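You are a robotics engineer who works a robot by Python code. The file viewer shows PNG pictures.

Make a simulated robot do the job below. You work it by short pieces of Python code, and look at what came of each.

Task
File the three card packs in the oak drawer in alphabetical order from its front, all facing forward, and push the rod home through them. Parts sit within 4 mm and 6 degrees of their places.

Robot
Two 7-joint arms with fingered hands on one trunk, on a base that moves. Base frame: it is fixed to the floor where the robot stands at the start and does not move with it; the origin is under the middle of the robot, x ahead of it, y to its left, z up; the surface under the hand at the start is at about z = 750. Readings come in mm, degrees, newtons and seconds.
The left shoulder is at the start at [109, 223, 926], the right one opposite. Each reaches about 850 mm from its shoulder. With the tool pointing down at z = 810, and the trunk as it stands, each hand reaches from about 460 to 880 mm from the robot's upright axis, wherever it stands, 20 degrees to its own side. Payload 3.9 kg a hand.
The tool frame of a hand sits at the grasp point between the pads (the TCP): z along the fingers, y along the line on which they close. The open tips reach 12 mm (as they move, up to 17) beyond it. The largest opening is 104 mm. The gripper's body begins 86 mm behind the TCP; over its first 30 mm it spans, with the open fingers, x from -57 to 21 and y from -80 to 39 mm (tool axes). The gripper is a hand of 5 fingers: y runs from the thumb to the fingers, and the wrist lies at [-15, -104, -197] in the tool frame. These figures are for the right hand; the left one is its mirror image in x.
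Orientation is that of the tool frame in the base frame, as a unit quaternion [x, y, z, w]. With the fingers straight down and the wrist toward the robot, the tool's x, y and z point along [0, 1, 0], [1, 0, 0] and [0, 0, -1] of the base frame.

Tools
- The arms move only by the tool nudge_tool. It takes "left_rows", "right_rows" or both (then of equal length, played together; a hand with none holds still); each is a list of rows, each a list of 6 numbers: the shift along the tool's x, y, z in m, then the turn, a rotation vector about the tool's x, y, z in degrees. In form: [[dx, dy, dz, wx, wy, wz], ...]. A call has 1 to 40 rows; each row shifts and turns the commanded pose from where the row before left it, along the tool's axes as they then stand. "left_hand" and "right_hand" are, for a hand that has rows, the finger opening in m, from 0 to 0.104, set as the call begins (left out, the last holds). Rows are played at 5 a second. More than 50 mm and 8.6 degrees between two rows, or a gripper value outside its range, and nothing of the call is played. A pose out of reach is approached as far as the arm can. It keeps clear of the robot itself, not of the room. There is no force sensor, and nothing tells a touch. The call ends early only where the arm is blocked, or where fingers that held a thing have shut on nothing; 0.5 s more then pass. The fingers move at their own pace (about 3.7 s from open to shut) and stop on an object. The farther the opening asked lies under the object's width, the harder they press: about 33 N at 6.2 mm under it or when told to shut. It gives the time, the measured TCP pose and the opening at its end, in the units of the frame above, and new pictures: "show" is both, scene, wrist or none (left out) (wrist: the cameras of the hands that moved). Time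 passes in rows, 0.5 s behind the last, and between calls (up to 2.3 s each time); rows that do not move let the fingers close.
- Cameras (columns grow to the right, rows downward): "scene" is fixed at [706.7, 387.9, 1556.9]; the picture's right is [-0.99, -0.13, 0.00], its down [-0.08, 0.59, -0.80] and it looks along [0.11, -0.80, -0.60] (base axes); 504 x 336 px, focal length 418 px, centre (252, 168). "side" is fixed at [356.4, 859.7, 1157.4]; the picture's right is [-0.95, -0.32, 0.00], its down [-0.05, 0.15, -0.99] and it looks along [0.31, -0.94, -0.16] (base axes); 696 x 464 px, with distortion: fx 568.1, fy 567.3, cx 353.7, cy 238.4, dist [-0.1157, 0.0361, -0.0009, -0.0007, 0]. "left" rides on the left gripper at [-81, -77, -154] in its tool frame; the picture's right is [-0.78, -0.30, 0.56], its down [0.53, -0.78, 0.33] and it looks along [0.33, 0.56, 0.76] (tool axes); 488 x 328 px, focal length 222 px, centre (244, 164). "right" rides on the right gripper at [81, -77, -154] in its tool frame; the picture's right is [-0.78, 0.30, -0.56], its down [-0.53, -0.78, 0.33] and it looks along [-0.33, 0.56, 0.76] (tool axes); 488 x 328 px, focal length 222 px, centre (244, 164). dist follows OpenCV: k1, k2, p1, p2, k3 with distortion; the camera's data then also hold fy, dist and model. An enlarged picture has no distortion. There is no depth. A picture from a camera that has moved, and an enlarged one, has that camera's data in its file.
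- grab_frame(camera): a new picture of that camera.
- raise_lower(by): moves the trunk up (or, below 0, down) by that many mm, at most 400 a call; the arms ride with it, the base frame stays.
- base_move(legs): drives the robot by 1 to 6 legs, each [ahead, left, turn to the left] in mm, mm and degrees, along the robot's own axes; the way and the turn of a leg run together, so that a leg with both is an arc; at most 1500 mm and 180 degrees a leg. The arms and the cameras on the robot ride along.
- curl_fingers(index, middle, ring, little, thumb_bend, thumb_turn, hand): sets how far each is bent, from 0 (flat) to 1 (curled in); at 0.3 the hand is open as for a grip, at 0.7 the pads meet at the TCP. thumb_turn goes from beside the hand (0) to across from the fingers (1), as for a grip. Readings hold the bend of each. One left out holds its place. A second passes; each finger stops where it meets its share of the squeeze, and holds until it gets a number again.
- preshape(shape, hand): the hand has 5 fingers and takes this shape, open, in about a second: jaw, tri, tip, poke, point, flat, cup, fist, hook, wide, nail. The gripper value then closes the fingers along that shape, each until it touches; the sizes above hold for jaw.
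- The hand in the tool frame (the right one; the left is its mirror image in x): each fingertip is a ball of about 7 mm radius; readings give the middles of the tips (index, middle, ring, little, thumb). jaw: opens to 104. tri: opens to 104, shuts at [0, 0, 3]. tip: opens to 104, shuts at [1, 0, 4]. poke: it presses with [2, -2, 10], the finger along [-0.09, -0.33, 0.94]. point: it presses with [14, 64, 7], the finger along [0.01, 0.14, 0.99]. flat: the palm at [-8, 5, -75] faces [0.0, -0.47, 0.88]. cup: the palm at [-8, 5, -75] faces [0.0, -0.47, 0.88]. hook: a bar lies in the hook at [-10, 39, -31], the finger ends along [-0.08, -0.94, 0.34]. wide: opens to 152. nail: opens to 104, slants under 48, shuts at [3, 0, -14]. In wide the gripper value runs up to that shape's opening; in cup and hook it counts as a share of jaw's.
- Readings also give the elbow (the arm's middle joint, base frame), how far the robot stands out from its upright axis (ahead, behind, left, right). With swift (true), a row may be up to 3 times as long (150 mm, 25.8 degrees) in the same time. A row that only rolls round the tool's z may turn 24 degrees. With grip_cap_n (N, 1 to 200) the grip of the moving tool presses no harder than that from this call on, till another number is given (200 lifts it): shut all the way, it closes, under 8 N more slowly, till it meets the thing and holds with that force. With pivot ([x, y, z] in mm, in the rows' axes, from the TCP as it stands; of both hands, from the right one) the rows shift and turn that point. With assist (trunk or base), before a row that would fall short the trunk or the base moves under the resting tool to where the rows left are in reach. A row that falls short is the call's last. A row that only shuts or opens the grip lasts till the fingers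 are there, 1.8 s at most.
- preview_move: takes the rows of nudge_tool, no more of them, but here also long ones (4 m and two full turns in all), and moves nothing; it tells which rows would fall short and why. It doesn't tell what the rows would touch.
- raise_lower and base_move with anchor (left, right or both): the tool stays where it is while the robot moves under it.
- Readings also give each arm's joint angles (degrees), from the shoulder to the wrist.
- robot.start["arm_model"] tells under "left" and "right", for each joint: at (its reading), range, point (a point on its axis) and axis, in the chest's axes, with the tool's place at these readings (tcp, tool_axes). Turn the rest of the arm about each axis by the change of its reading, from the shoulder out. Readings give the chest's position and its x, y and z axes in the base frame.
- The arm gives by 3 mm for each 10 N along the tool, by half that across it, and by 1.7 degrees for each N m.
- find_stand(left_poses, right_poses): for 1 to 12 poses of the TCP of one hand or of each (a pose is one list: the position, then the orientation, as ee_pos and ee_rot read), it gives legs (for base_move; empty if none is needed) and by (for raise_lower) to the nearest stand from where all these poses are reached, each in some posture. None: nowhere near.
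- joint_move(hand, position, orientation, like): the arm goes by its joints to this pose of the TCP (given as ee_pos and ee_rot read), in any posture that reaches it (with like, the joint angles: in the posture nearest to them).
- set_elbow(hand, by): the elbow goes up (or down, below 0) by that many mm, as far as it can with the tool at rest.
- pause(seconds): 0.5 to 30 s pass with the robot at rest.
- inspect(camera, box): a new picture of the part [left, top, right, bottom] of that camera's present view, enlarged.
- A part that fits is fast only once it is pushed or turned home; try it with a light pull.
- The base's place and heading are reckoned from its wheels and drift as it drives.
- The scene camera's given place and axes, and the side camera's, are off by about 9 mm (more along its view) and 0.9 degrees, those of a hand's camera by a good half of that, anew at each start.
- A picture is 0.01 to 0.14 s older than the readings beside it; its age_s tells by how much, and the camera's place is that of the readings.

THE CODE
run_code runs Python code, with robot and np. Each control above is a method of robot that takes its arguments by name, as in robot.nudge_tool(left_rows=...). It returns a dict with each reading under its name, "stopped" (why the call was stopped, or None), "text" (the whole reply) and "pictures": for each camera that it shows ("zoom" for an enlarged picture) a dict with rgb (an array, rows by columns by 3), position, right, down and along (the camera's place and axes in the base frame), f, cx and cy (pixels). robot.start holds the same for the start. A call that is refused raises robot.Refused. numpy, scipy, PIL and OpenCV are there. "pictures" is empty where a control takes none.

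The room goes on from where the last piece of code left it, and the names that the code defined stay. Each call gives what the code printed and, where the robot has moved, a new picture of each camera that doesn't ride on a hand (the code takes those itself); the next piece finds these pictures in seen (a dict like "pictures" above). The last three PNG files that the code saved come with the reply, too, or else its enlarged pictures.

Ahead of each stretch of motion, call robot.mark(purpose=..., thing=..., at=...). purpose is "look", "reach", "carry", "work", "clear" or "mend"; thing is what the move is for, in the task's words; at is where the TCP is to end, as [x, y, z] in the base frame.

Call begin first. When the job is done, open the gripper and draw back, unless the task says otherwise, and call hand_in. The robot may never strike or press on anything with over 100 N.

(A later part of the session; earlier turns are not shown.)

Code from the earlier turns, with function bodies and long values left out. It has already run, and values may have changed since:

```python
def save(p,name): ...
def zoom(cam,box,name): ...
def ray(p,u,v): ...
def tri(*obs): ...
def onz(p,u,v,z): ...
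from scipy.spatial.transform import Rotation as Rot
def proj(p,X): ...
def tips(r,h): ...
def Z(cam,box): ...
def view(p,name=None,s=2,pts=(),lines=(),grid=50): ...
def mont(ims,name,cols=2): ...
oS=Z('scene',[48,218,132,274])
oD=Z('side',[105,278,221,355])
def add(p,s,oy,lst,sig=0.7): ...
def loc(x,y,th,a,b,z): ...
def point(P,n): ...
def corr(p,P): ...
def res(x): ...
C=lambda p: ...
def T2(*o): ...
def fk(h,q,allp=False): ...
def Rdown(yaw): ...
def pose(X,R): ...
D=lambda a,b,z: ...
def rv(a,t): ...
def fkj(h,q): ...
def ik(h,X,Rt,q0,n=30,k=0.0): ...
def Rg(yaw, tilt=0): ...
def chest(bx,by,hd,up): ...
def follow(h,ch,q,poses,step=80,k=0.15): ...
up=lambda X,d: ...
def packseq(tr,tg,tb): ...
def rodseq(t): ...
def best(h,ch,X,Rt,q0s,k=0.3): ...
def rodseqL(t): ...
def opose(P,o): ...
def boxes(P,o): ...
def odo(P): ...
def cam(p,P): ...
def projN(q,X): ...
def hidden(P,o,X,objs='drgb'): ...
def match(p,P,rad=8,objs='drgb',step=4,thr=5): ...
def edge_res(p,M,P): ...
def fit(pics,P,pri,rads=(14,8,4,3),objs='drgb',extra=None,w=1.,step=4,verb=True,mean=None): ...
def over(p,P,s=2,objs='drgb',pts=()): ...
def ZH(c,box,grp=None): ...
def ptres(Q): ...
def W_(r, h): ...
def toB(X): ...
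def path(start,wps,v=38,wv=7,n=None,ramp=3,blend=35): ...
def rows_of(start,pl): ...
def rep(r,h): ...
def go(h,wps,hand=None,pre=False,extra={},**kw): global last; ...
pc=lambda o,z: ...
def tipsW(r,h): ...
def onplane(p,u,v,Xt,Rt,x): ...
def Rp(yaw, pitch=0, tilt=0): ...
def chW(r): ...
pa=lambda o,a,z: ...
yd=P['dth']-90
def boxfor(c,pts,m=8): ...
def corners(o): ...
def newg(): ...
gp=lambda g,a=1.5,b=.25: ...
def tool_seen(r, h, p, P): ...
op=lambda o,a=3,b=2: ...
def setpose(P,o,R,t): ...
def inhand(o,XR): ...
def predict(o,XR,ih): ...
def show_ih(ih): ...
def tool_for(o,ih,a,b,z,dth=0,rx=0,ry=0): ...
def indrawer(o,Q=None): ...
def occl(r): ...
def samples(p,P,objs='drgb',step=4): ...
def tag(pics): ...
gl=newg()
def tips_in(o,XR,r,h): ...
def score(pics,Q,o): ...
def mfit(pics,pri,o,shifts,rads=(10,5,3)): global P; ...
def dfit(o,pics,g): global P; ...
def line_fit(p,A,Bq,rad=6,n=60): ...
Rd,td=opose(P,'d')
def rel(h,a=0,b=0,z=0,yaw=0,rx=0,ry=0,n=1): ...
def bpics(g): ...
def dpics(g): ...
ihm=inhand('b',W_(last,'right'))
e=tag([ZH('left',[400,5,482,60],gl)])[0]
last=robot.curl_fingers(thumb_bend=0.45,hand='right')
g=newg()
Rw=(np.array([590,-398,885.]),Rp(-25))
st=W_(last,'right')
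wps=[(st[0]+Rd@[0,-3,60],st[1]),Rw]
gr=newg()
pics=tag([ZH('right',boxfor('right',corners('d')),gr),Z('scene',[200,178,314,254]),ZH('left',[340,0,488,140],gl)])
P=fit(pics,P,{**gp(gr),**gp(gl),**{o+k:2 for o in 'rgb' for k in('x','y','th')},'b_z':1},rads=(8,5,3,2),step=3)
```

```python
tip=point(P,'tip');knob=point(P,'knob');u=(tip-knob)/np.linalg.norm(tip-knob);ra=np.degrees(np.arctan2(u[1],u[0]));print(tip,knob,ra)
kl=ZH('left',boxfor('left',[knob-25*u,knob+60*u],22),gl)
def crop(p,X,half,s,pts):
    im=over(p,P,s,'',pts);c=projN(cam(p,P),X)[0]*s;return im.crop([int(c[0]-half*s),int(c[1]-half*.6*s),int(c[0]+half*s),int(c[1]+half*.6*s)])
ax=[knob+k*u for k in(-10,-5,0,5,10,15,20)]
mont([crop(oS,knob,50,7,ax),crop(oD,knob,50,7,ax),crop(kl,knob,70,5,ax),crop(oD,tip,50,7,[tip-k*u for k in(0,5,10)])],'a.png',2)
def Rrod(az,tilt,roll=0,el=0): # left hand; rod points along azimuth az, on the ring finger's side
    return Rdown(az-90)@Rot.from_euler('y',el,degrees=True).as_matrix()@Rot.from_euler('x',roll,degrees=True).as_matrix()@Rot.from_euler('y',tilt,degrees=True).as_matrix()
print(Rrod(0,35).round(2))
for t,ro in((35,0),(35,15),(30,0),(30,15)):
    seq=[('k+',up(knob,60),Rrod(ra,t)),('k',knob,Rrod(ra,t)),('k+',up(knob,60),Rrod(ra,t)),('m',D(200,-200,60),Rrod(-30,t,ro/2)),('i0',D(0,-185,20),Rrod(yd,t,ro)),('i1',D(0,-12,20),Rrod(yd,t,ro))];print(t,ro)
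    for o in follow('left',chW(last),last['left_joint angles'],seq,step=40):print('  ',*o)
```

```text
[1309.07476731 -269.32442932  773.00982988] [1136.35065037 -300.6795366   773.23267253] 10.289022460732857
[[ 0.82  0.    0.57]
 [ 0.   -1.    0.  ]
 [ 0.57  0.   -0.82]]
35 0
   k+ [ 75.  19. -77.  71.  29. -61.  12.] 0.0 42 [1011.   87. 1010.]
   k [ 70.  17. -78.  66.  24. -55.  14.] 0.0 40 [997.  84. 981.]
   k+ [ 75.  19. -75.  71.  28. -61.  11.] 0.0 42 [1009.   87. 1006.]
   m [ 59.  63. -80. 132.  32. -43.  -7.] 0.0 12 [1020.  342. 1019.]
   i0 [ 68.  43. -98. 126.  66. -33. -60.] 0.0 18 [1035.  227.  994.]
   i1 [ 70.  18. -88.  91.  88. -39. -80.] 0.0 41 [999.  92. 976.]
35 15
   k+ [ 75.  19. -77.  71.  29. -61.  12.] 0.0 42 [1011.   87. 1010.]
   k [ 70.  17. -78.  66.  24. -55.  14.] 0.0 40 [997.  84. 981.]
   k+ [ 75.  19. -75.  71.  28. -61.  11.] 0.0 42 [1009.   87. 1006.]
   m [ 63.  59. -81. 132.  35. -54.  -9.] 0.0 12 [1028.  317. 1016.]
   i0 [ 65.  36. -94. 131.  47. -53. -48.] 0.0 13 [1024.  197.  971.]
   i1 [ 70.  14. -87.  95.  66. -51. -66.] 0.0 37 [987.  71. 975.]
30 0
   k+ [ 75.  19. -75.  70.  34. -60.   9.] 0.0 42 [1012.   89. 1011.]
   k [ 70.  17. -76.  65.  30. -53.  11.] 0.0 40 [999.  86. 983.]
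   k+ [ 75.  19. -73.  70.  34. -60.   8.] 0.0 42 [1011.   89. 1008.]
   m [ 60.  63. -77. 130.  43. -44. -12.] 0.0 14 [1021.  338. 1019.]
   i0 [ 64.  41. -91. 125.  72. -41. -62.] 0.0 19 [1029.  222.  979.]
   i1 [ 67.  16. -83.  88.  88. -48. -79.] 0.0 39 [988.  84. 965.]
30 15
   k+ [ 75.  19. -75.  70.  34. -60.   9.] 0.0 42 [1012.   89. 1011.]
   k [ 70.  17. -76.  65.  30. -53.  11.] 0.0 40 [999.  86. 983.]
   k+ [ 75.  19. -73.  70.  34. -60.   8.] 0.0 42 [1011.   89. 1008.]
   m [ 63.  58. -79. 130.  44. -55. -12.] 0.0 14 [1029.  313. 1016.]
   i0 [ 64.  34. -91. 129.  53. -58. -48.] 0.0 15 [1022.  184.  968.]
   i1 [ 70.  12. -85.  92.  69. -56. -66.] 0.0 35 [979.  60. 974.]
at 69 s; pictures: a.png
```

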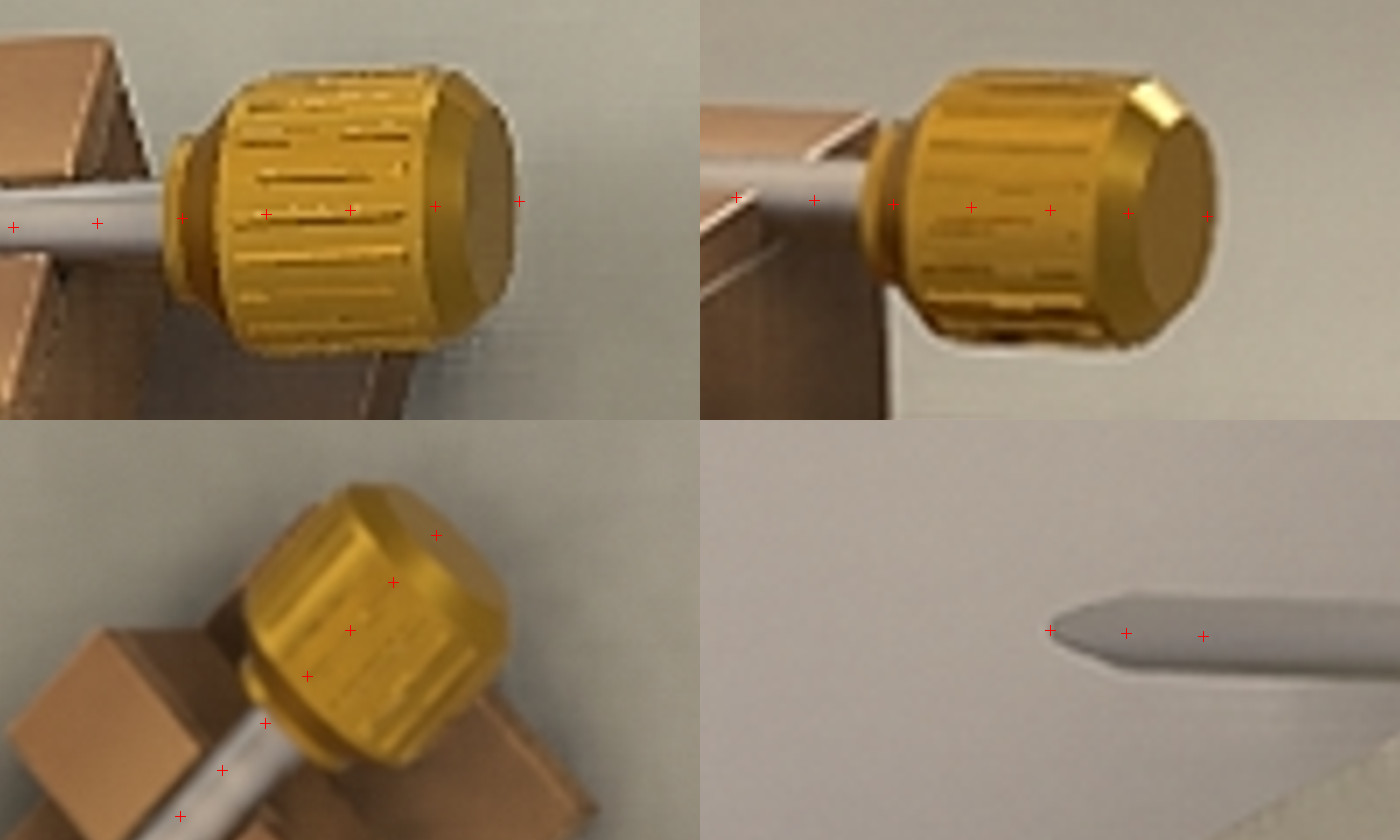

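```python
Rk=Rrod(ra,33);pin=np.array([-.5,0,3.5]);gk=knob-1.3*u-Rk@pin
robot.mark(purpose='reach',thing='rod',at=toB(gk))
last=robot.preshape(shape='tip',hand='left');rep(last,'left')
go('left',[(gk+[0,0,60]-8*u,Rk),(gk+[0,0,5],Rk)],hand=0.044,v=26,wv=6,blend=35)
g=newg()
def kpics(g):return [ZH('left',[195,170,295,237],g),ZH('left',[120,150,330,300],g),Z('side',[125,268,241,345]),Z('scene',[60,210,144,266])]
pics=kpics(g)
mont([over(p,P,1.5 if p['cam']!='side' else 1.07,'',pts=list(tipsW(last,'left')[[0,4]])+[knob,tip]) for p in pics],'a.png',2)
```

```text
left t 70.1 stopped None X [1085.5 -329.6  965.7] y [-0.173 -0.985  0.001] z [-0.008  0.001 -1.   ] w 97.7 
  q [87.9, 11.1, -55.4, 45.8, 79.3, -75.3, -29.8] elbow [994.4, 34.2, 1082.7] chest [546.2, 76.2, 1116.6] 
  tips [[-0.5, 57.6, 3.5], [9.2, -3.8, -43.1], [25.3, -8.2, -53.0], [37.0, -8.2, -56.8], [0.4, -59.2, 1.5]] [0.31, 0.9, 0.94, 0.93, 0.33, 0.98]
left t 73.0 stopped None X [1135.6 -301.4  783.4] y [ 0.177 -0.984  0.002] z [ 0.54   0.095 -0.837] w 45.5 
  q [71.5, 18.0, -77.8, 67.6, 26.8, -55.1, 13.3] elbow [999.1, 80.3, 988.3] chest [546.3, 76.3, 1115.5] 
  tips [[-0.1, 28.8, 3.6], [9.2, -4.6, -47.1], [25.2, -6.7, -54.7], [35.3, -8.7, -62.1], [-0.2, -30.2, 3.0]] [0.53, 0.93, 0.95, 0.96, 0.52, 1.0]
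at 73 s; pictures: scene, side, a.png
```

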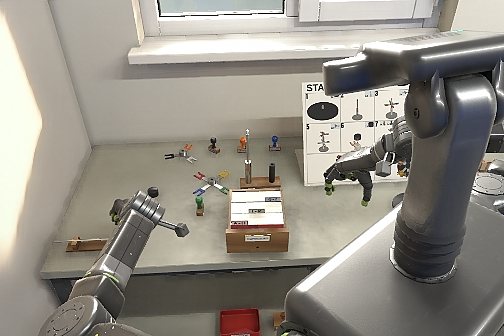

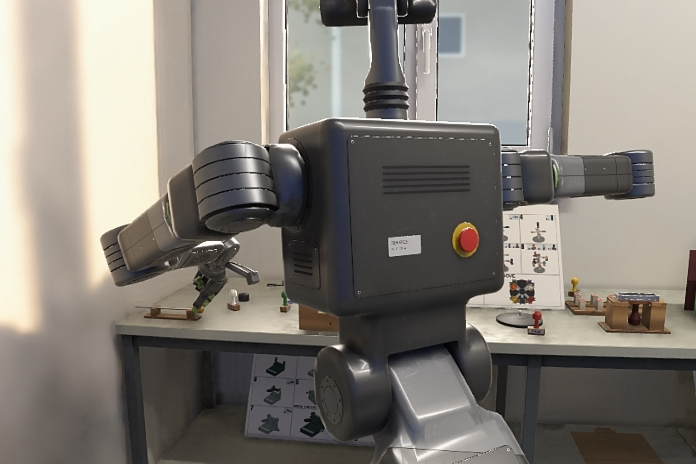

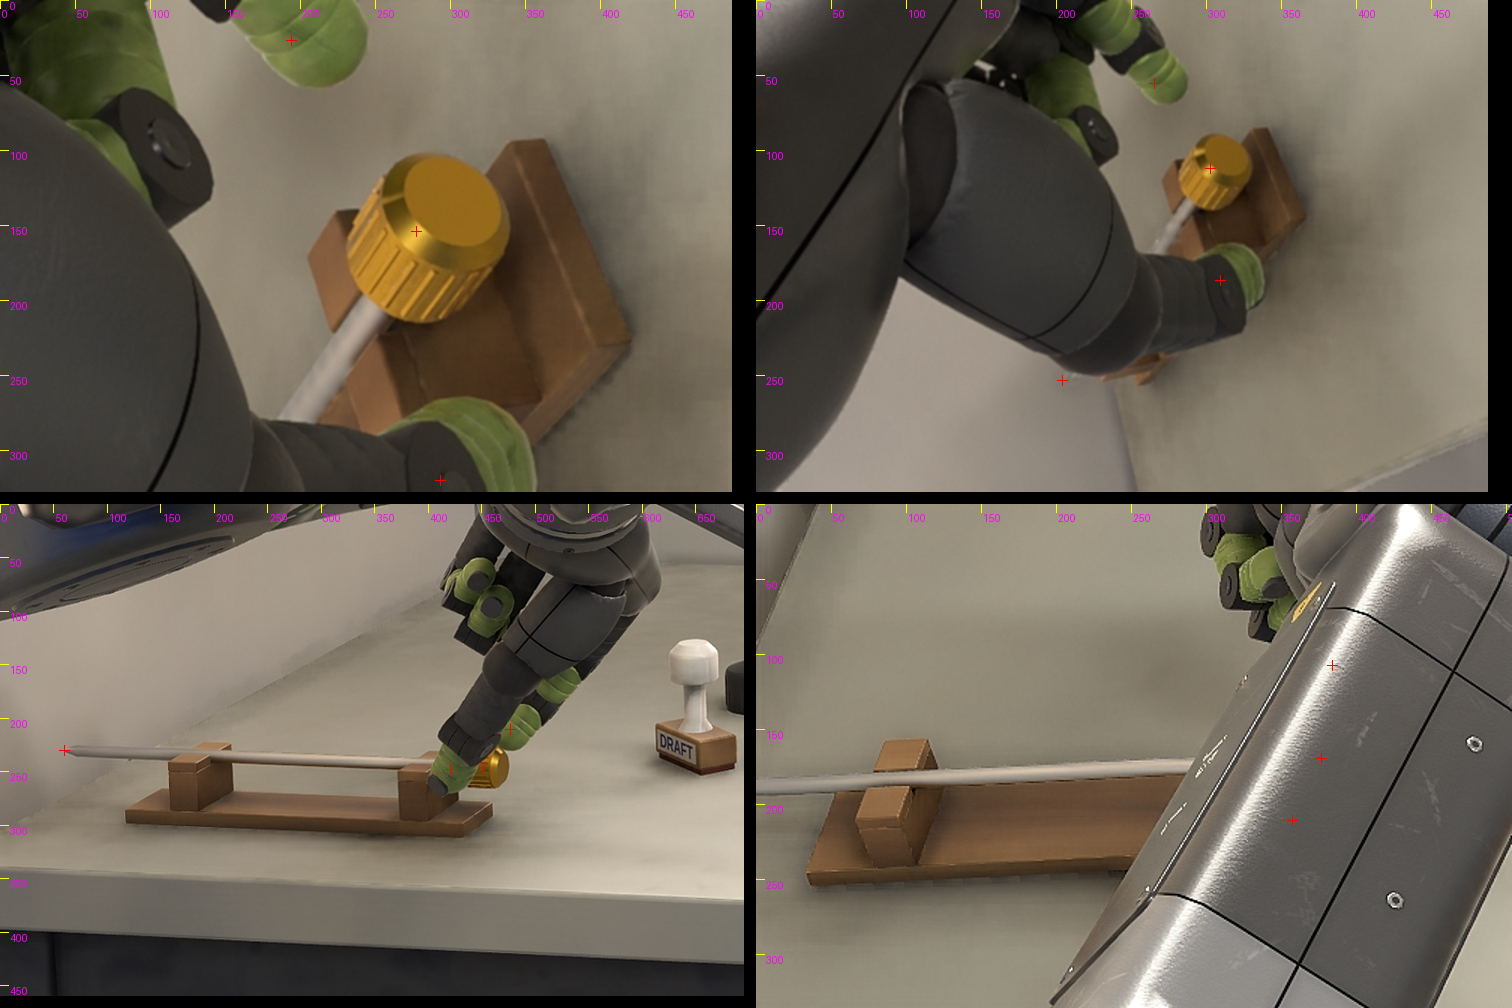

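```python
tw=list(tipsW(last,'left')[[0,4]])+[knob]
e=ZH('left',[190,155,310,250],g)
mont([crop(pics[2],knob,75,6,tw),over(e,P,2,'',tw)],'a.png',1)
print(projN(cam(pics[2],P),knob)[0]*6-[450,270])
```

```text
[2261.97706918 1206.44008459]
at 73 s; pictures: a.png
```

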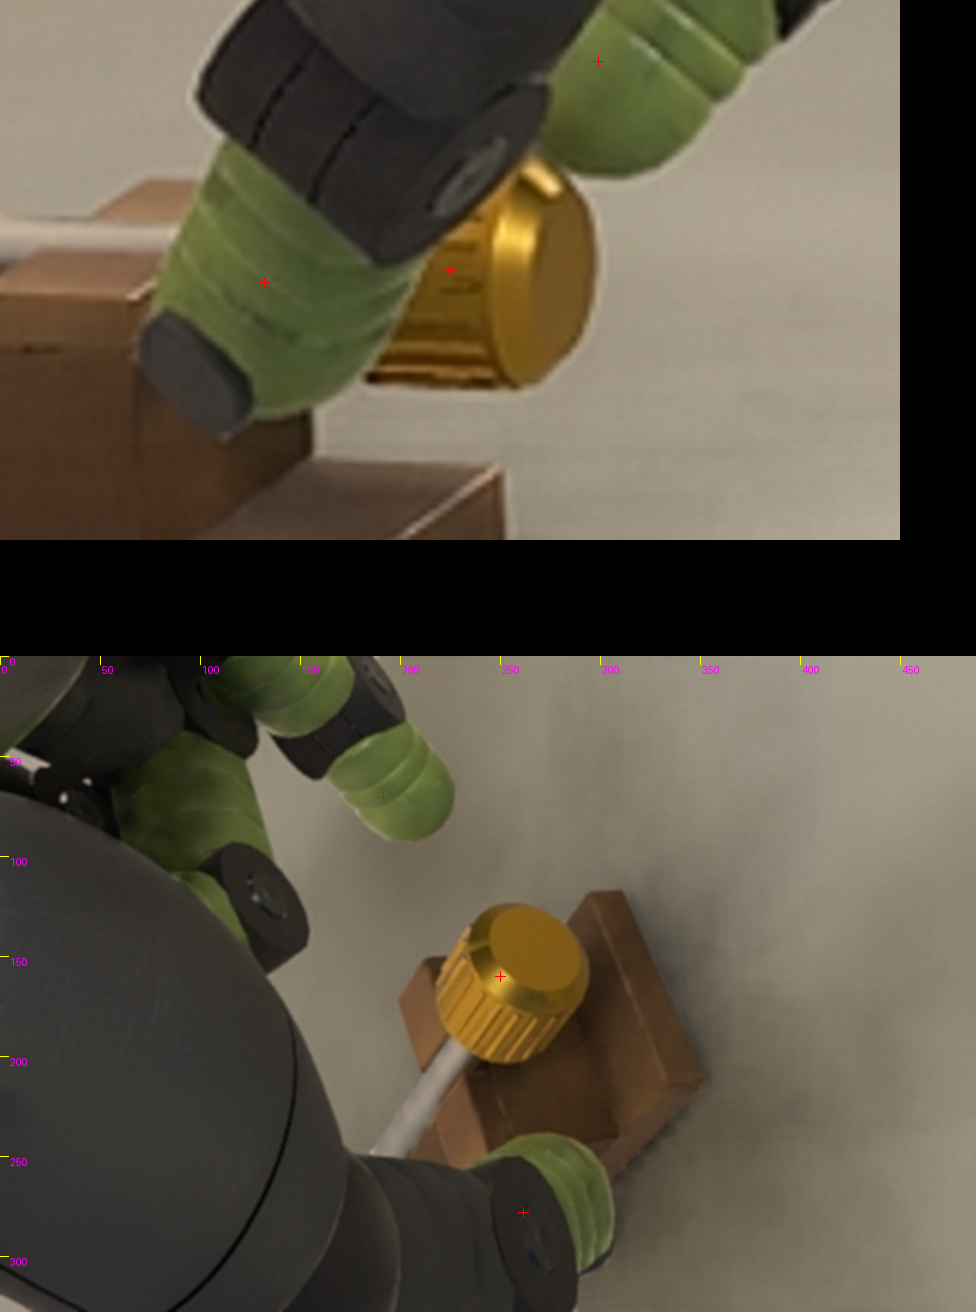

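```python
st=W_(last,'left');d=-1.6*u+[0,0,-6.3]
rows=rows_of(st,path(st,[(st[0]+d,st[1])],n=2,ramp=0))+[[0]*6]*7
last=robot.nudge_tool(left_rows=rows,left_hand=0.011,grip_cap_n=33);rep(last,'left')
g=newg()
def kpics(g):return [ZH('left',[190,155,310,250],g),ZH('left',[120,150,330,300],g),Z('side',[125,268,241,345])]
pics=kpics(g);tw=list(tipsW(last,'left')[[0,4]])+[knob,tip]
mont([over(p,P,1.5 if p['cam']!='side' else 1.07,'',pts=tw) for p in pics]+[crop(pics[2],knob,65,5.5,tw)],'a.png',2)
```

```text
left t 75.2 stopped None X [1134.  -301.7  776.2] y [ 0.178 -0.984  0.002] z [ 0.539  0.096 -0.837] w 15.3 
  q [70.9, 17.7, -77.9, 67.1, 26.1, -54.7, 13.7] elbow [995.5, 82.2, 982.1] chest [546.3, 76.8, 1115.5] 
  tips [[-0.8, 9.5, 2.4], [8.2, -2.6, -58.5], [25.4, -5.0, -66.7], [36.7, -6.7, -71.4], [0.3, -14.1, 1.9]] [0.69, 1.0, 1.0, 1.0, 0.63, 1.0]
at 75 s; pictures: scene, side, a.png
```

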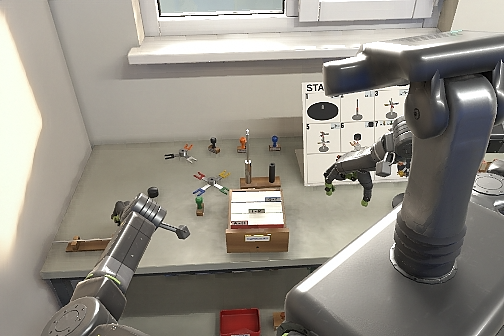

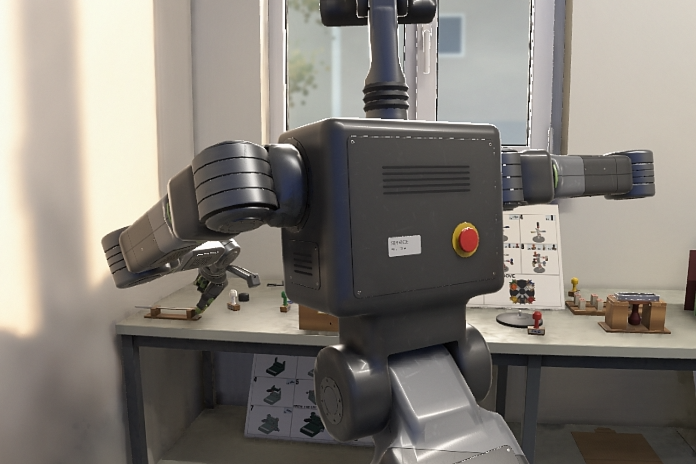

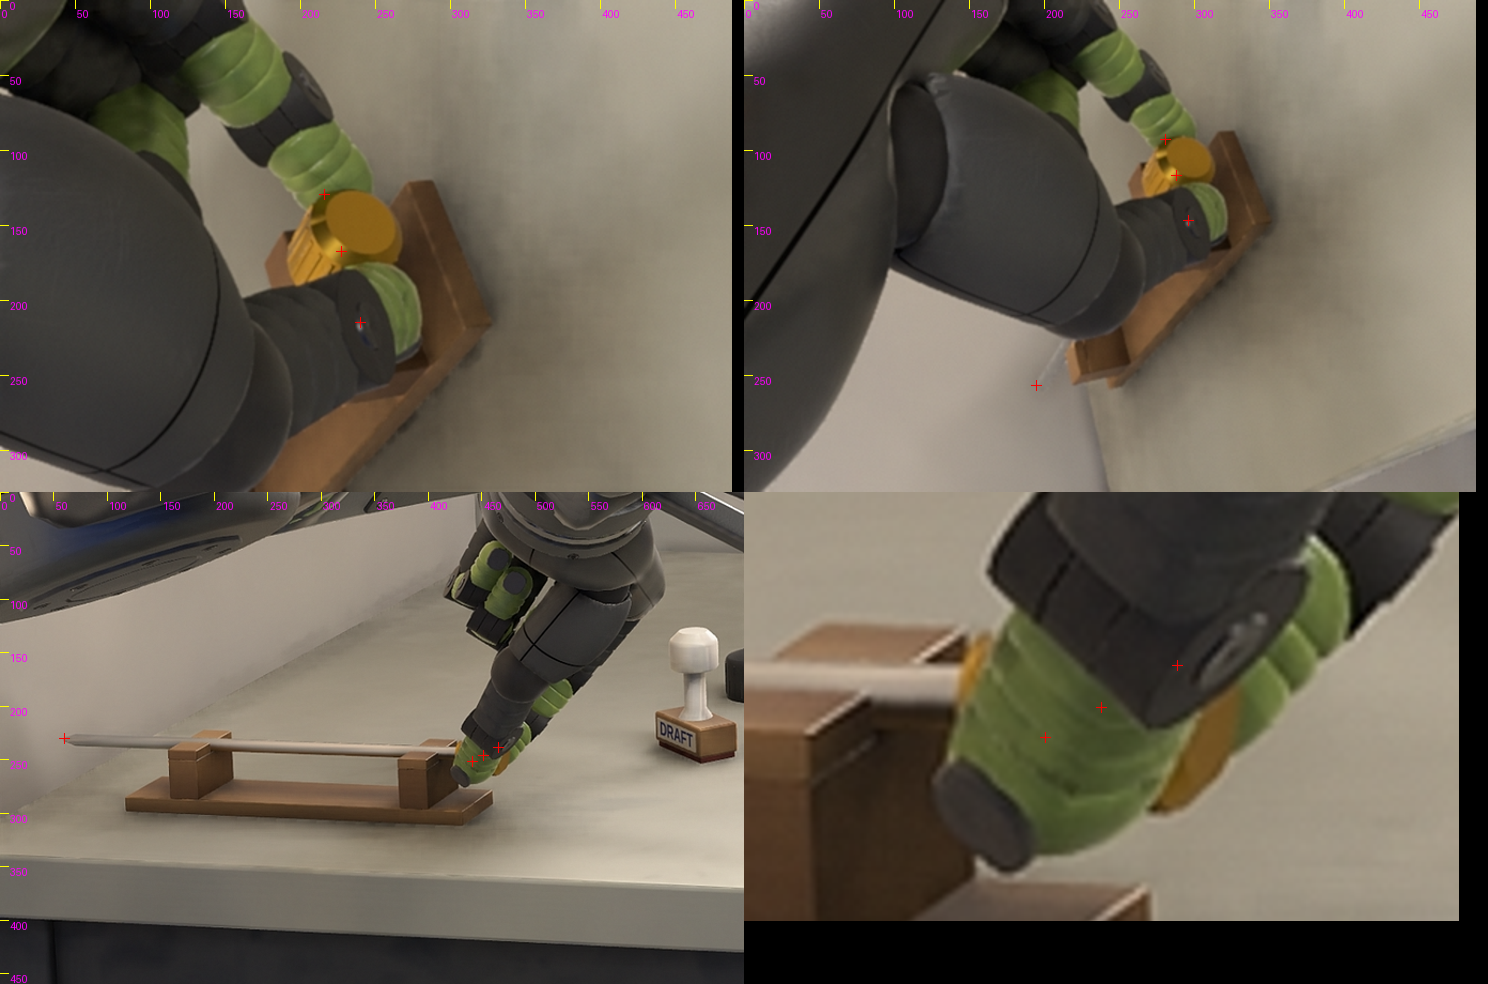

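```python
robot.mark(purpose='carry',thing='rod',at=toB(D(0,-185,23)))
prev=pics
X,R=W_(last,'left');go('left',[(X+[0,0,14],R)],n=3,ramp=1)
g=newg();pics=kpics(g);tw=list(tipsW(last,'left')[[0,4]])+[knob+[0,0,14],tip+[0,0,14]]
mont([over(p,P,1.5 if p['cam']!='side' else 1.07,'',pts=tw) for p in pics]+[crop(pics[2],knob+[0,0,14],65,5.5,tw)],'a.png',2)
```

```text
left t 76.4 stopped None X [1131.2 -302.1  789.1] y [ 0.176 -0.984  0.003] z [ 0.538  0.093 -0.838] w 15.4 
  q [71.9, 18.1, -77.3, 68.6, 27.0, -56.3, 13.1] elbow [1000.6, 80.4, 993.9] chest [546.4, 76.2, 1115.5] 
  tips [[-1.6, 11.0, 3.2], [8.2, -2.6, -58.5], [24.6, -4.0, -66.0], [36.7, -6.7, -71.4], [0.3, -14.1, 1.9]] [0.69, 1.0, 1.0, 1.0, 0.63, 1.0]
at 76 s; pictures: scene, side, a.png
```

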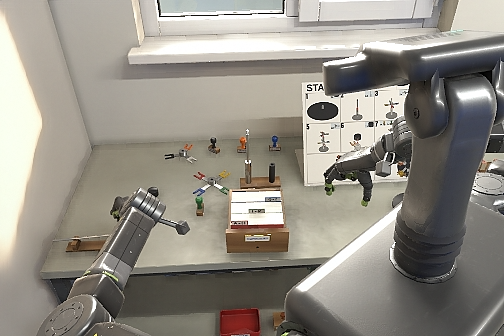

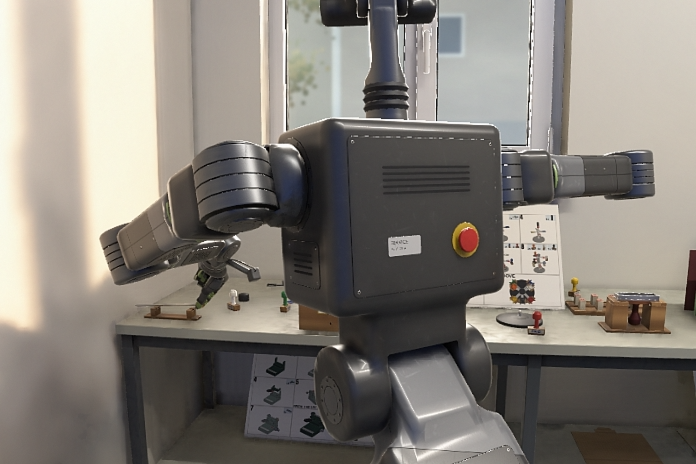

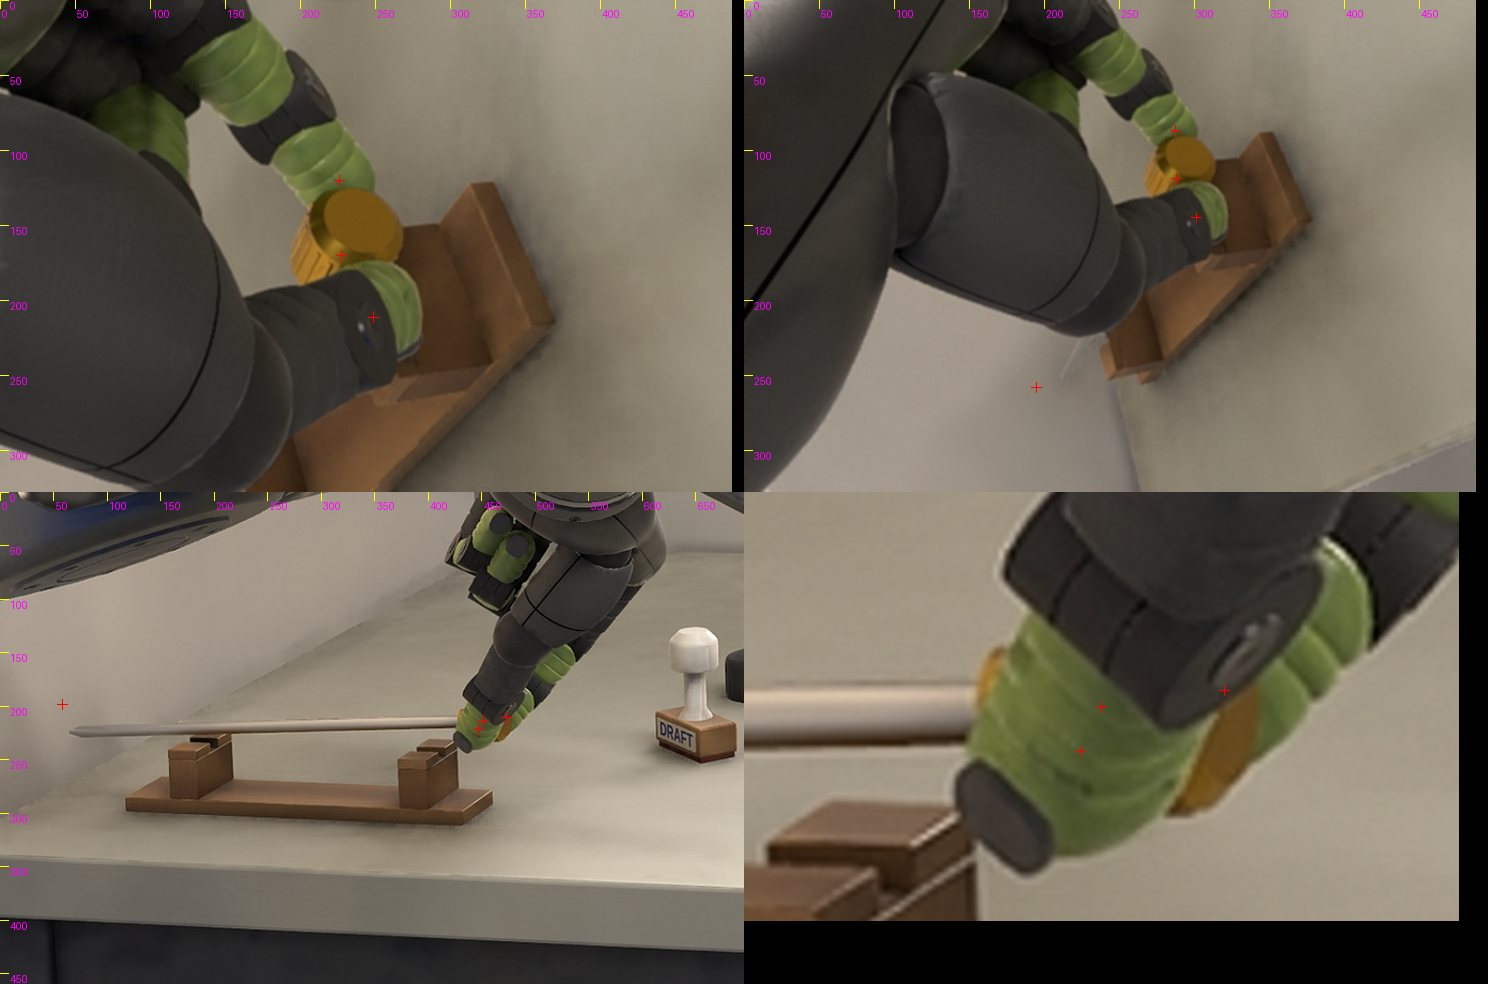

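```python
a1=Z('side',[125,268,241,345]);l1=ZH('left',[165,228,247,283]);s1=Z('scene',[50,215,134,271])
last=robot.pause(seconds=1.0);rep(last,'left')
a2=Z('side',[125,268,241,345]);l2=ZH('left',[165,228,247,283]);s2=Z('scene',[50,215,134,271])
c=tip-45*u
mont([crop(pics[2],c,120,3,[]),crop(a2,c,120,3,[]),view(l1,s=1.5),view(l2,s=1.5),view(s1,s=1.45),view(s2,s=1.45)],'a.png',2)
```

```text
left t 77.4 stopped None X [1131.4 -301.7  788.9] y [ 0.177 -0.984  0.002] z [ 0.538  0.095 -0.838] w 15.2 
  q [71.8, 18.2, -77.3, 68.6, 27.1, -56.2, 13.1] elbow [1000.6, 80.4, 993.9] chest [546.3, 76.3, 1115.5] 
  tips [[-0.4, 11.2, 2.9], [8.2, -2.6, -58.5], [24.6, -4.0, -66.0], [36.7, -6.7, -71.4], [-0.8, -14.6, 2.1]] [0.68, 1.0, 1.0, 1.0, 0.63, 1.0]
at 77 s; pictures: scene, side, a.png
```

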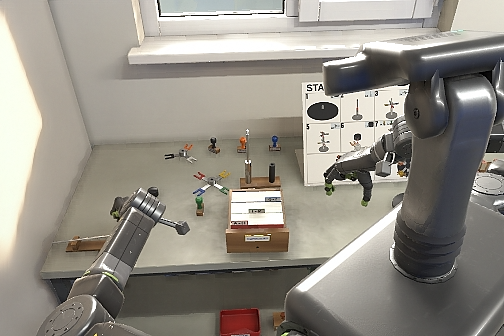

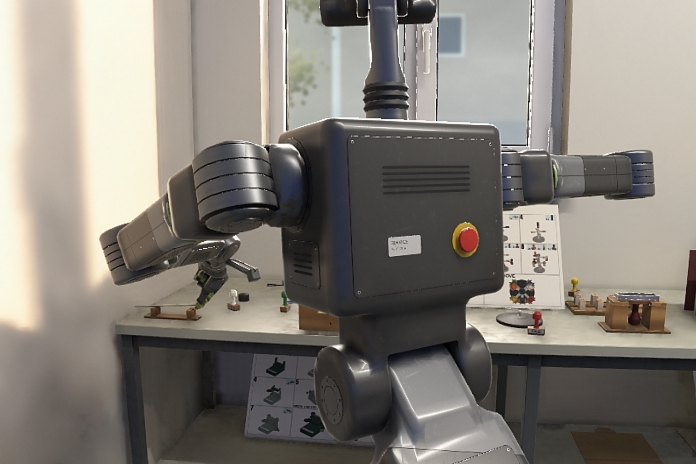

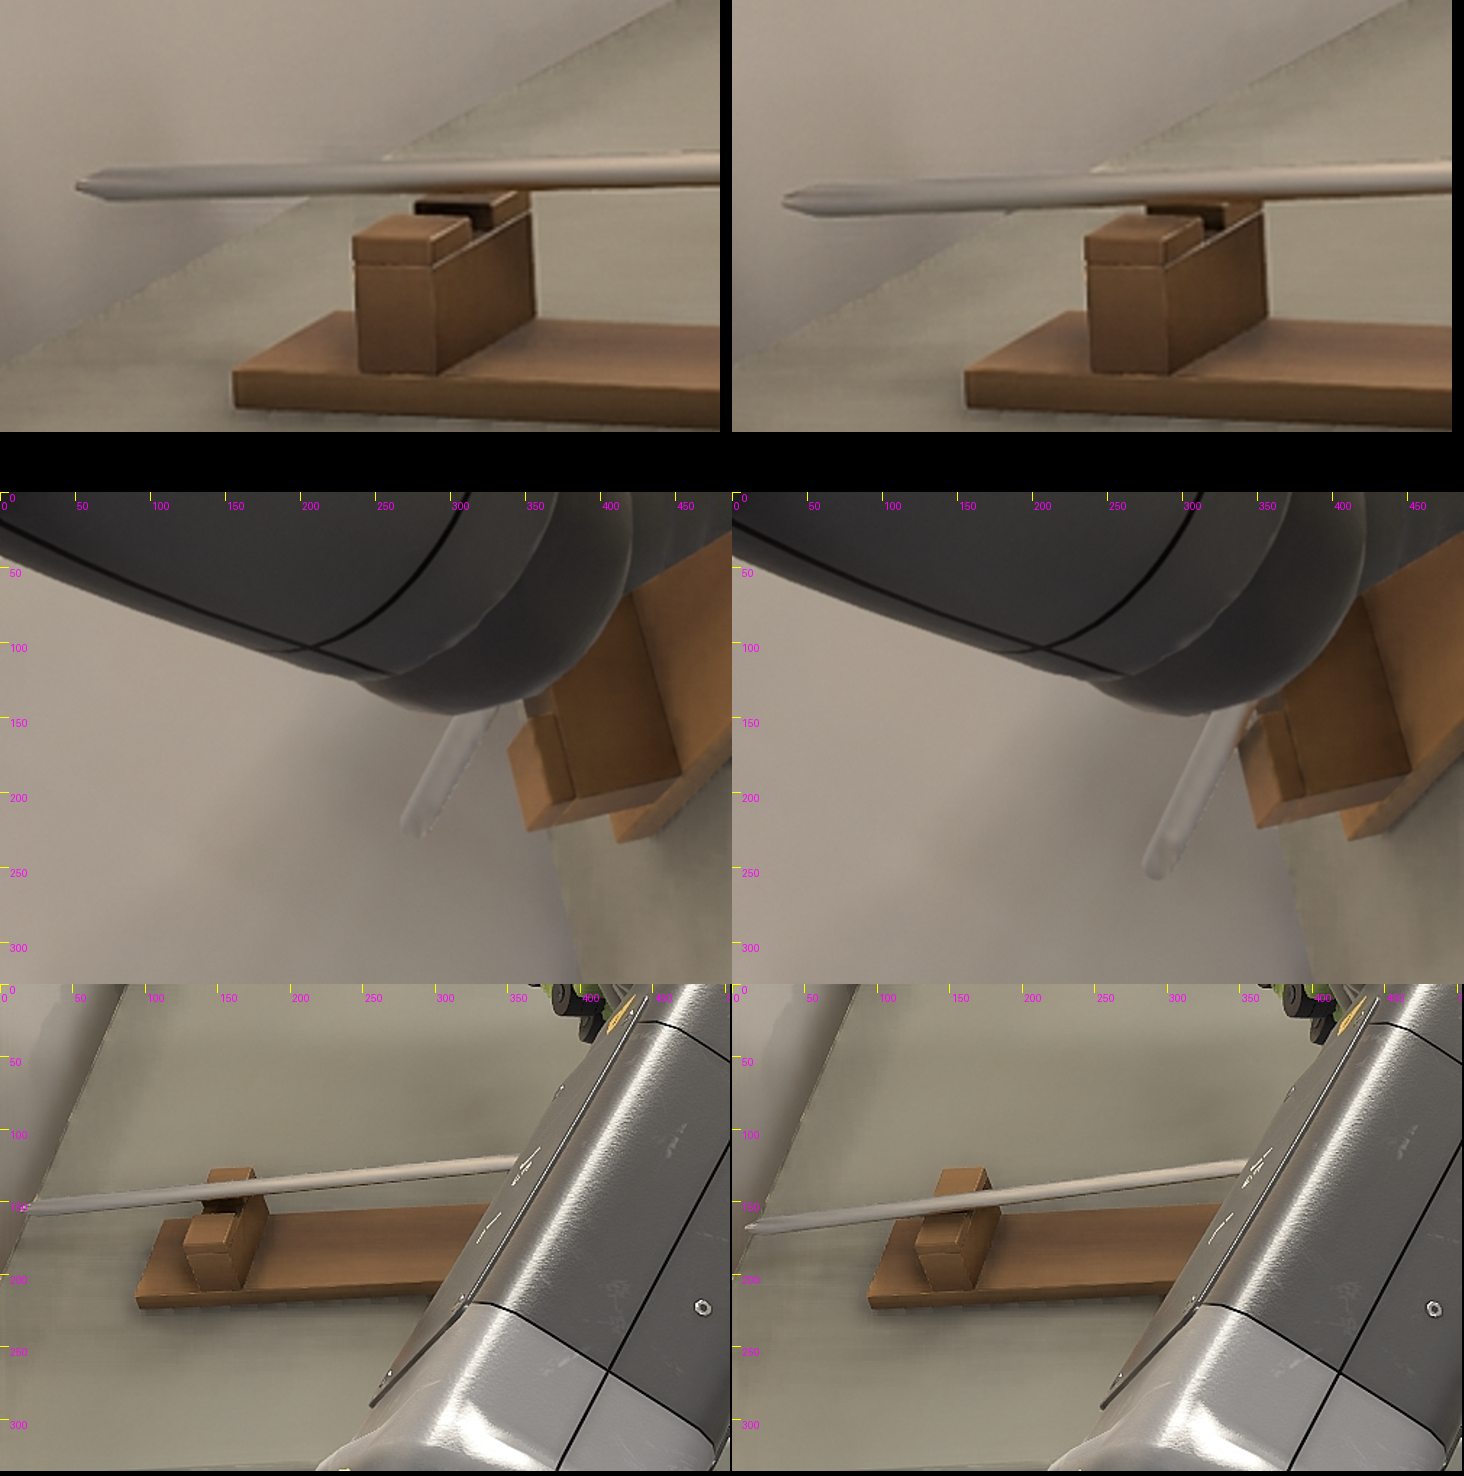

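```python
k2=ZH('left',[190,155,310,250])
last=robot.pause(seconds=1.0);rep(last,'left')
a3=Z('side',[125,268,241,345]);l3=ZH('left',[165,228,247,283]);s3=Z('scene',[50,215,134,271]);k3=ZH('left',[190,155,310,250])
mont([view(pics[0],s=1.5),view(k3,s=1.5),crop(a3,c,120,3,[]),view(l3,s=1.5),view(s3,s=1.45),view(k2,s=1.5)],'a.png',2)
```

```text
left t 78.4 stopped None X [1131.3 -301.8  788.9] y [ 0.177 -0.984  0.002] z [ 0.538  0.095 -0.838] w 15.2 
  q [71.8, 18.2, -77.3, 68.6, 27.1, -56.2, 13.1] elbow [1000.6, 80.4, 993.9] chest [546.3, 76.3, 1115.5] 
  tips [[-0.4, 11.2, 2.9], [8.2, -2.6, -58.5], [24.6, -4.0, -66.0], [36.7, -6.7, -71.4], [-0.8, -14.6, 2.1]] [0.68, 1.0, 1.0, 1.0, 0.63, 1.0]
at 78 s; pictures: scene, side, a.png
```

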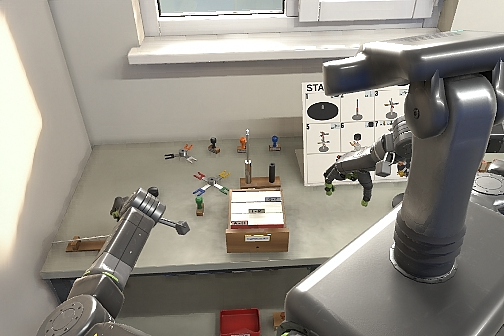

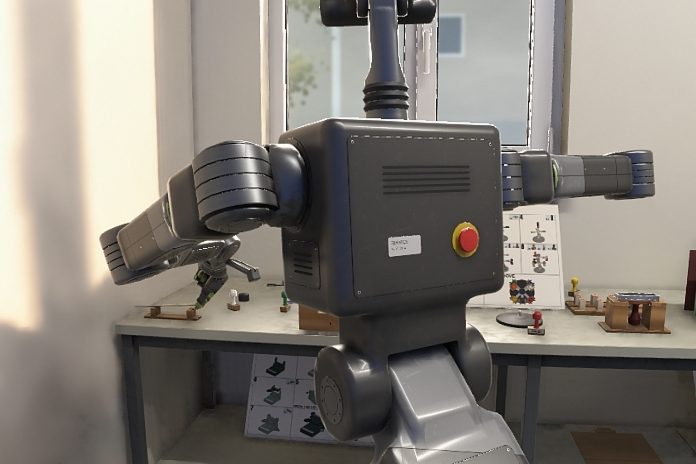

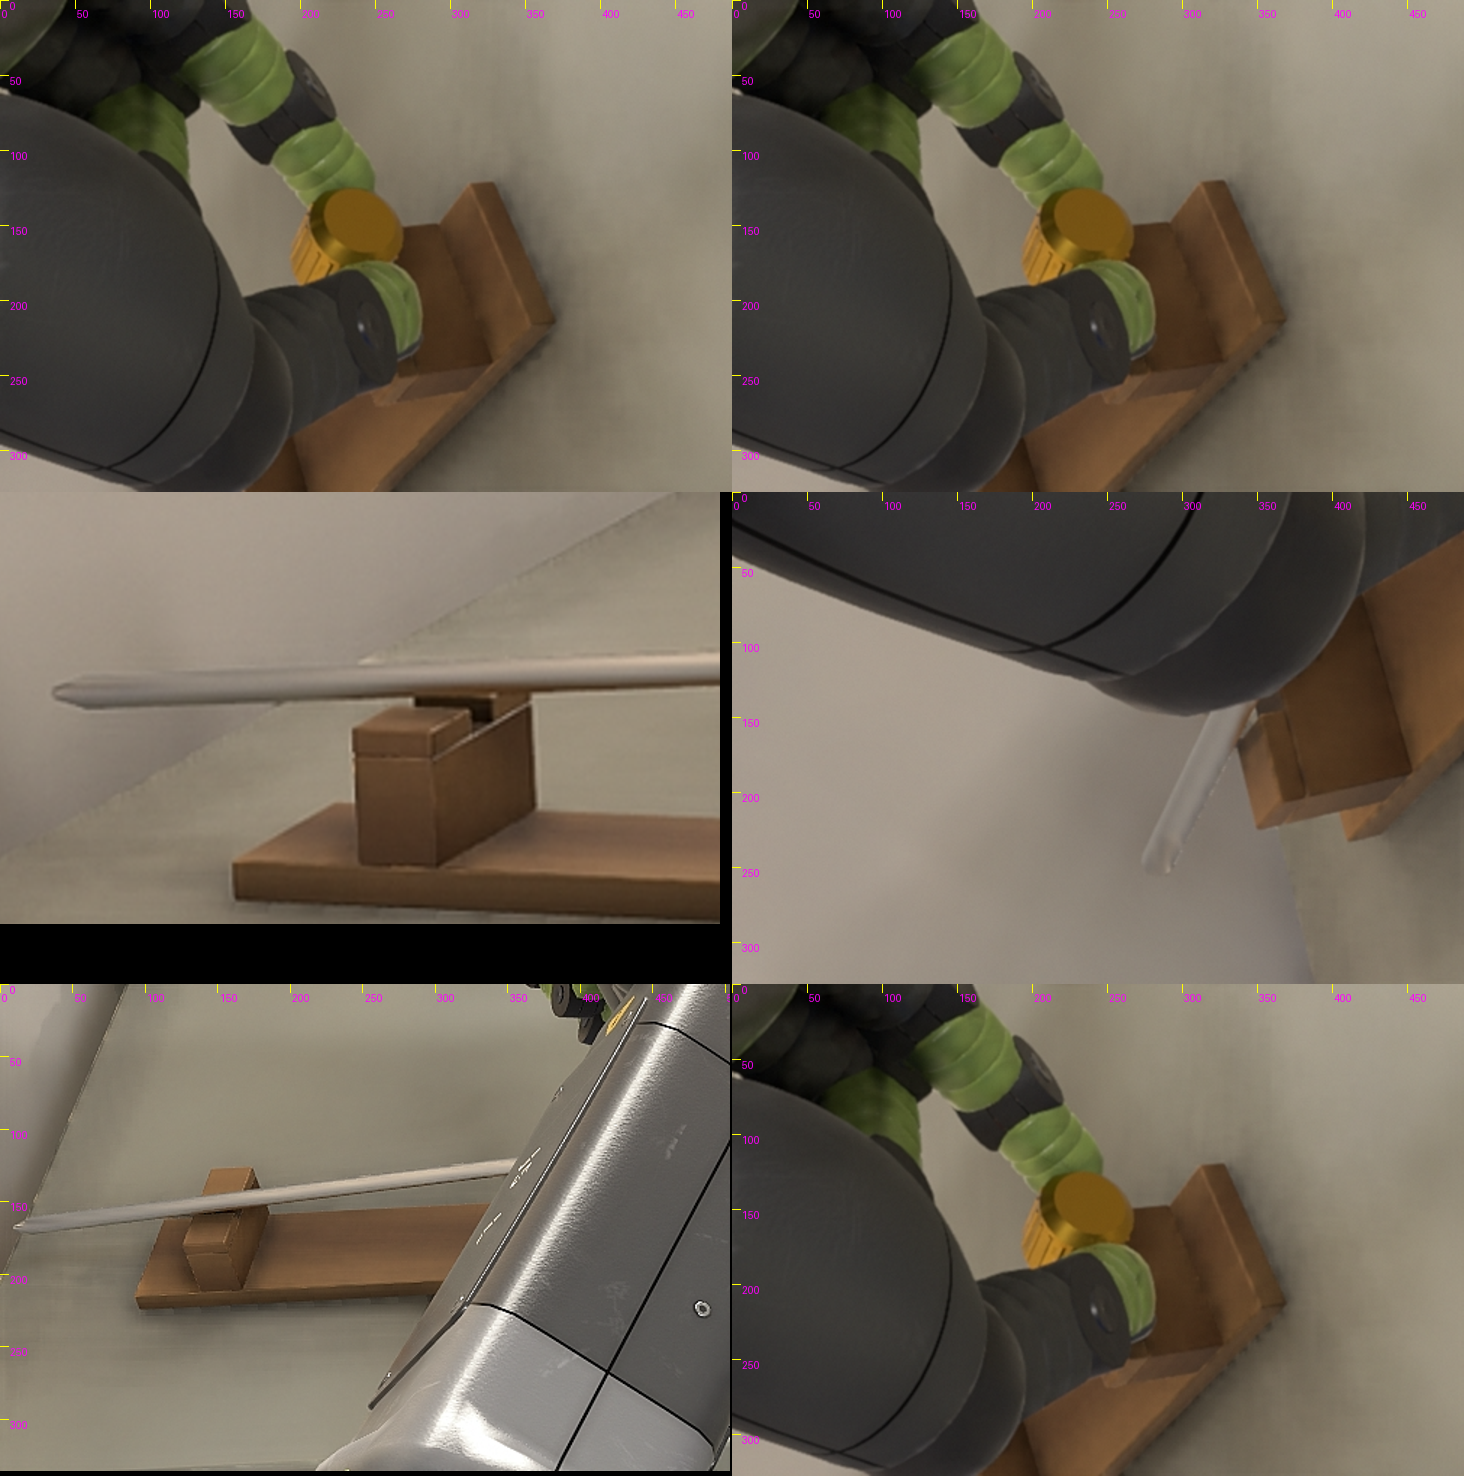

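```python
c0=projN(cam(a3,P),c)[0]*3;ox_,oy_=int(c0[0]-360),int(c0[1]-216)
T1,e_=tri((cam(a3,P),(53+ox_)/3,(201+oy_)/3),(cam(s3,P),13/1.45,243/1.45));print(T1,e_)
print(tri((cam(a3,P),(53+ox_)/3,(201+oy_)/3),(cam(s3,P),13/1.45,243/1.45),(cam(l3,P),(1156-732)/1.5,(865-492)/1.5)))
X,R=W_(last,'left');K1=knob+[0,0,13.3]-1.0*u
print(np.linalg.norm(T1-K1),'z at far support',K1[2]+(T1[2]-K1[2])*125/175.5,'in tool',R.T@(K1-X),R.T@(T1-X))
```

```text
[1306.8 -264.3  775. ] [0.1, 0.1]
(array([1306.8, -264.3,  774.6]), [0.4, 0.3, 0.7])
175.6670019585275 z at far support 778.3188835806734 in tool [ 2.22168384 -0.22384212  4.27368886] [142.6625453   -5.95375264 109.64174917]
at 78 s; pictures: none, as the robot has not moved
```

```python
kT=np.array([2.2,-.9,4.]);tT=np.array([142.7,-6,109.8])
def rodpose(tipW,az,roll=0,el=0):
    e1=(tT-kT)/np.linalg.norm(tT-kT);e2=np.array([0,1.,0]);e2-=e1*(e1@e2);e2/=np.linalg.norm(e2);A=np.array([e1,e2,np.cross(e1,e2)]).T
    R=Rrod(az,0,roll,el)@A.T;return np.array(tipW)-R@tT,R
st=W_(last,'left')
wps=[(st[0]+[-8,8,28],st[1]),rodpose(D(250,-30,45),-42,5),rodpose(D(0,-26,23),yd,10),rodpose(D(0,-14,20.5),yd,10)]
pl=path(st,wps,v=20,wv=4,ramp=5,blend=50);print(len(pl))
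inD=lambda X:(Rd.T@(X-td)*[1,-1,1]).round(1)
for X,R in pl[::2]:print(inD(X),inD(X+R@tT),inD(X+R@[-81,-77,-154]))
for o in follow('left',chW(last),last['left_joint angles'],[('',*w) for w in pl[3::4]+pl[-1:]+[rodpose(D(0,165,20),yd,10)]],step=40):print('  ',*o)
print(robot.preview_move(left_rows=rows_of(st,pl+[rodpose(D(0,165,20),yd,10)]))['text'])
```

```text
31
[332.2  34.4  42.9] [511.3  21.1  28.9] [177.2 -36.5 127.5]
[328.2  29.3  57.9] [507.4  16.   43.9] [173.3 -41.6 142.6]
[312.2  12.5  66.3] [491.9  11.3  53.6] [161.8 -68.4 150.1]
[284.1 -15.7  63.3] [462.5   7.6  53.1] [ 144.9 -115.8  145.7]
[256.  -43.9  60.2] [429.7   3.5  52.3] [ 130.6 -161.5  141.6]
[227.9 -72.   57.1] [393.6  -1.4  51.2] [ 118.5 -205.1  137.9]
[ 199.8 -100.2   54.1] [354.3  -7.6  49.8] [ 108.4 -246.4  134.5]
[ 171.7 -128.4   51. ] [312.2 -15.6  48. ] [  99.9 -285.1  131.5]
[ 143.9 -153.4   47.7] [267.6 -22.5  45.7] [  93.  -317.9  128.6]
[ 116.7 -170.3   44. ] [221.3 -23.6  42.8] [  87.5 -339.8  125.4]
[  90.1 -179.6   39.7] [173.5 -19.9  39.2] [  83.2 -351.1  121.8]
[  63.6 -187.3   35.4] [124.3 -17.7  35. ] [  79.  -357.7  118.6]
[  37.1 -195.    31. ] [ 73.8 -18.7  30.4] [  74.4 -361.3  115.7]
[  12.8 -202.1   27. ] [ 27.  -22.5  25.8] [  69.5 -361.9  113.3]
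[  -0.7 -203.2   24.2] [  0.4 -23.1  22.5] [  66.7 -358.2  111.5]
[  -1.1 -194.1   22.2] [ -0.  -14.   20.5] [  66.3 -349.2  109.5]
    [ 73.  21. -77.  75.  28. -61.  13.] 0.0 44 [1012.   99.  997.]
    [ 69.  32. -78.  97.  29. -59.   8.] 0.0 47 [1029.  162.  990.]
    [ 67.  41. -81. 113.  30. -55.   0.] 0.0 31 [1034.  216.  990.]
    [ 65.  48. -85. 126.  32. -50. -10.] 0.0 18 [1034.  260.  995.]
    [ 64.  51. -89. 132.  36. -46. -23.] 0.0 12 [1033.  272.  997.]
    [ 66.  48. -94. 134.  43. -43. -37.] 0.0 10 [1034.  256.  995.]
    [ 67.  43. -97. 134.  49. -44. -49.] 0.0 10 [1034.  230.  989.]
    [ 66.  41. -96. 132.  51. -44. -52.] 0.0 12 [1032.  218.  984.]
    [ 71.  17. -89.  96.  74. -44. -71.] 0.0 40 [997.  82. 982.]
every row is in reach
left fingertips at the last pose, as now bent (base frame): [[775.0, -304.0, 767.0], [776.0, -273.0, 823.0], [776.0, -283.0, 839.0], [776.0, -289.0, 850.0], [800.0, -301.0, 772.0]]
at 78 s; pictures: scene, side
```

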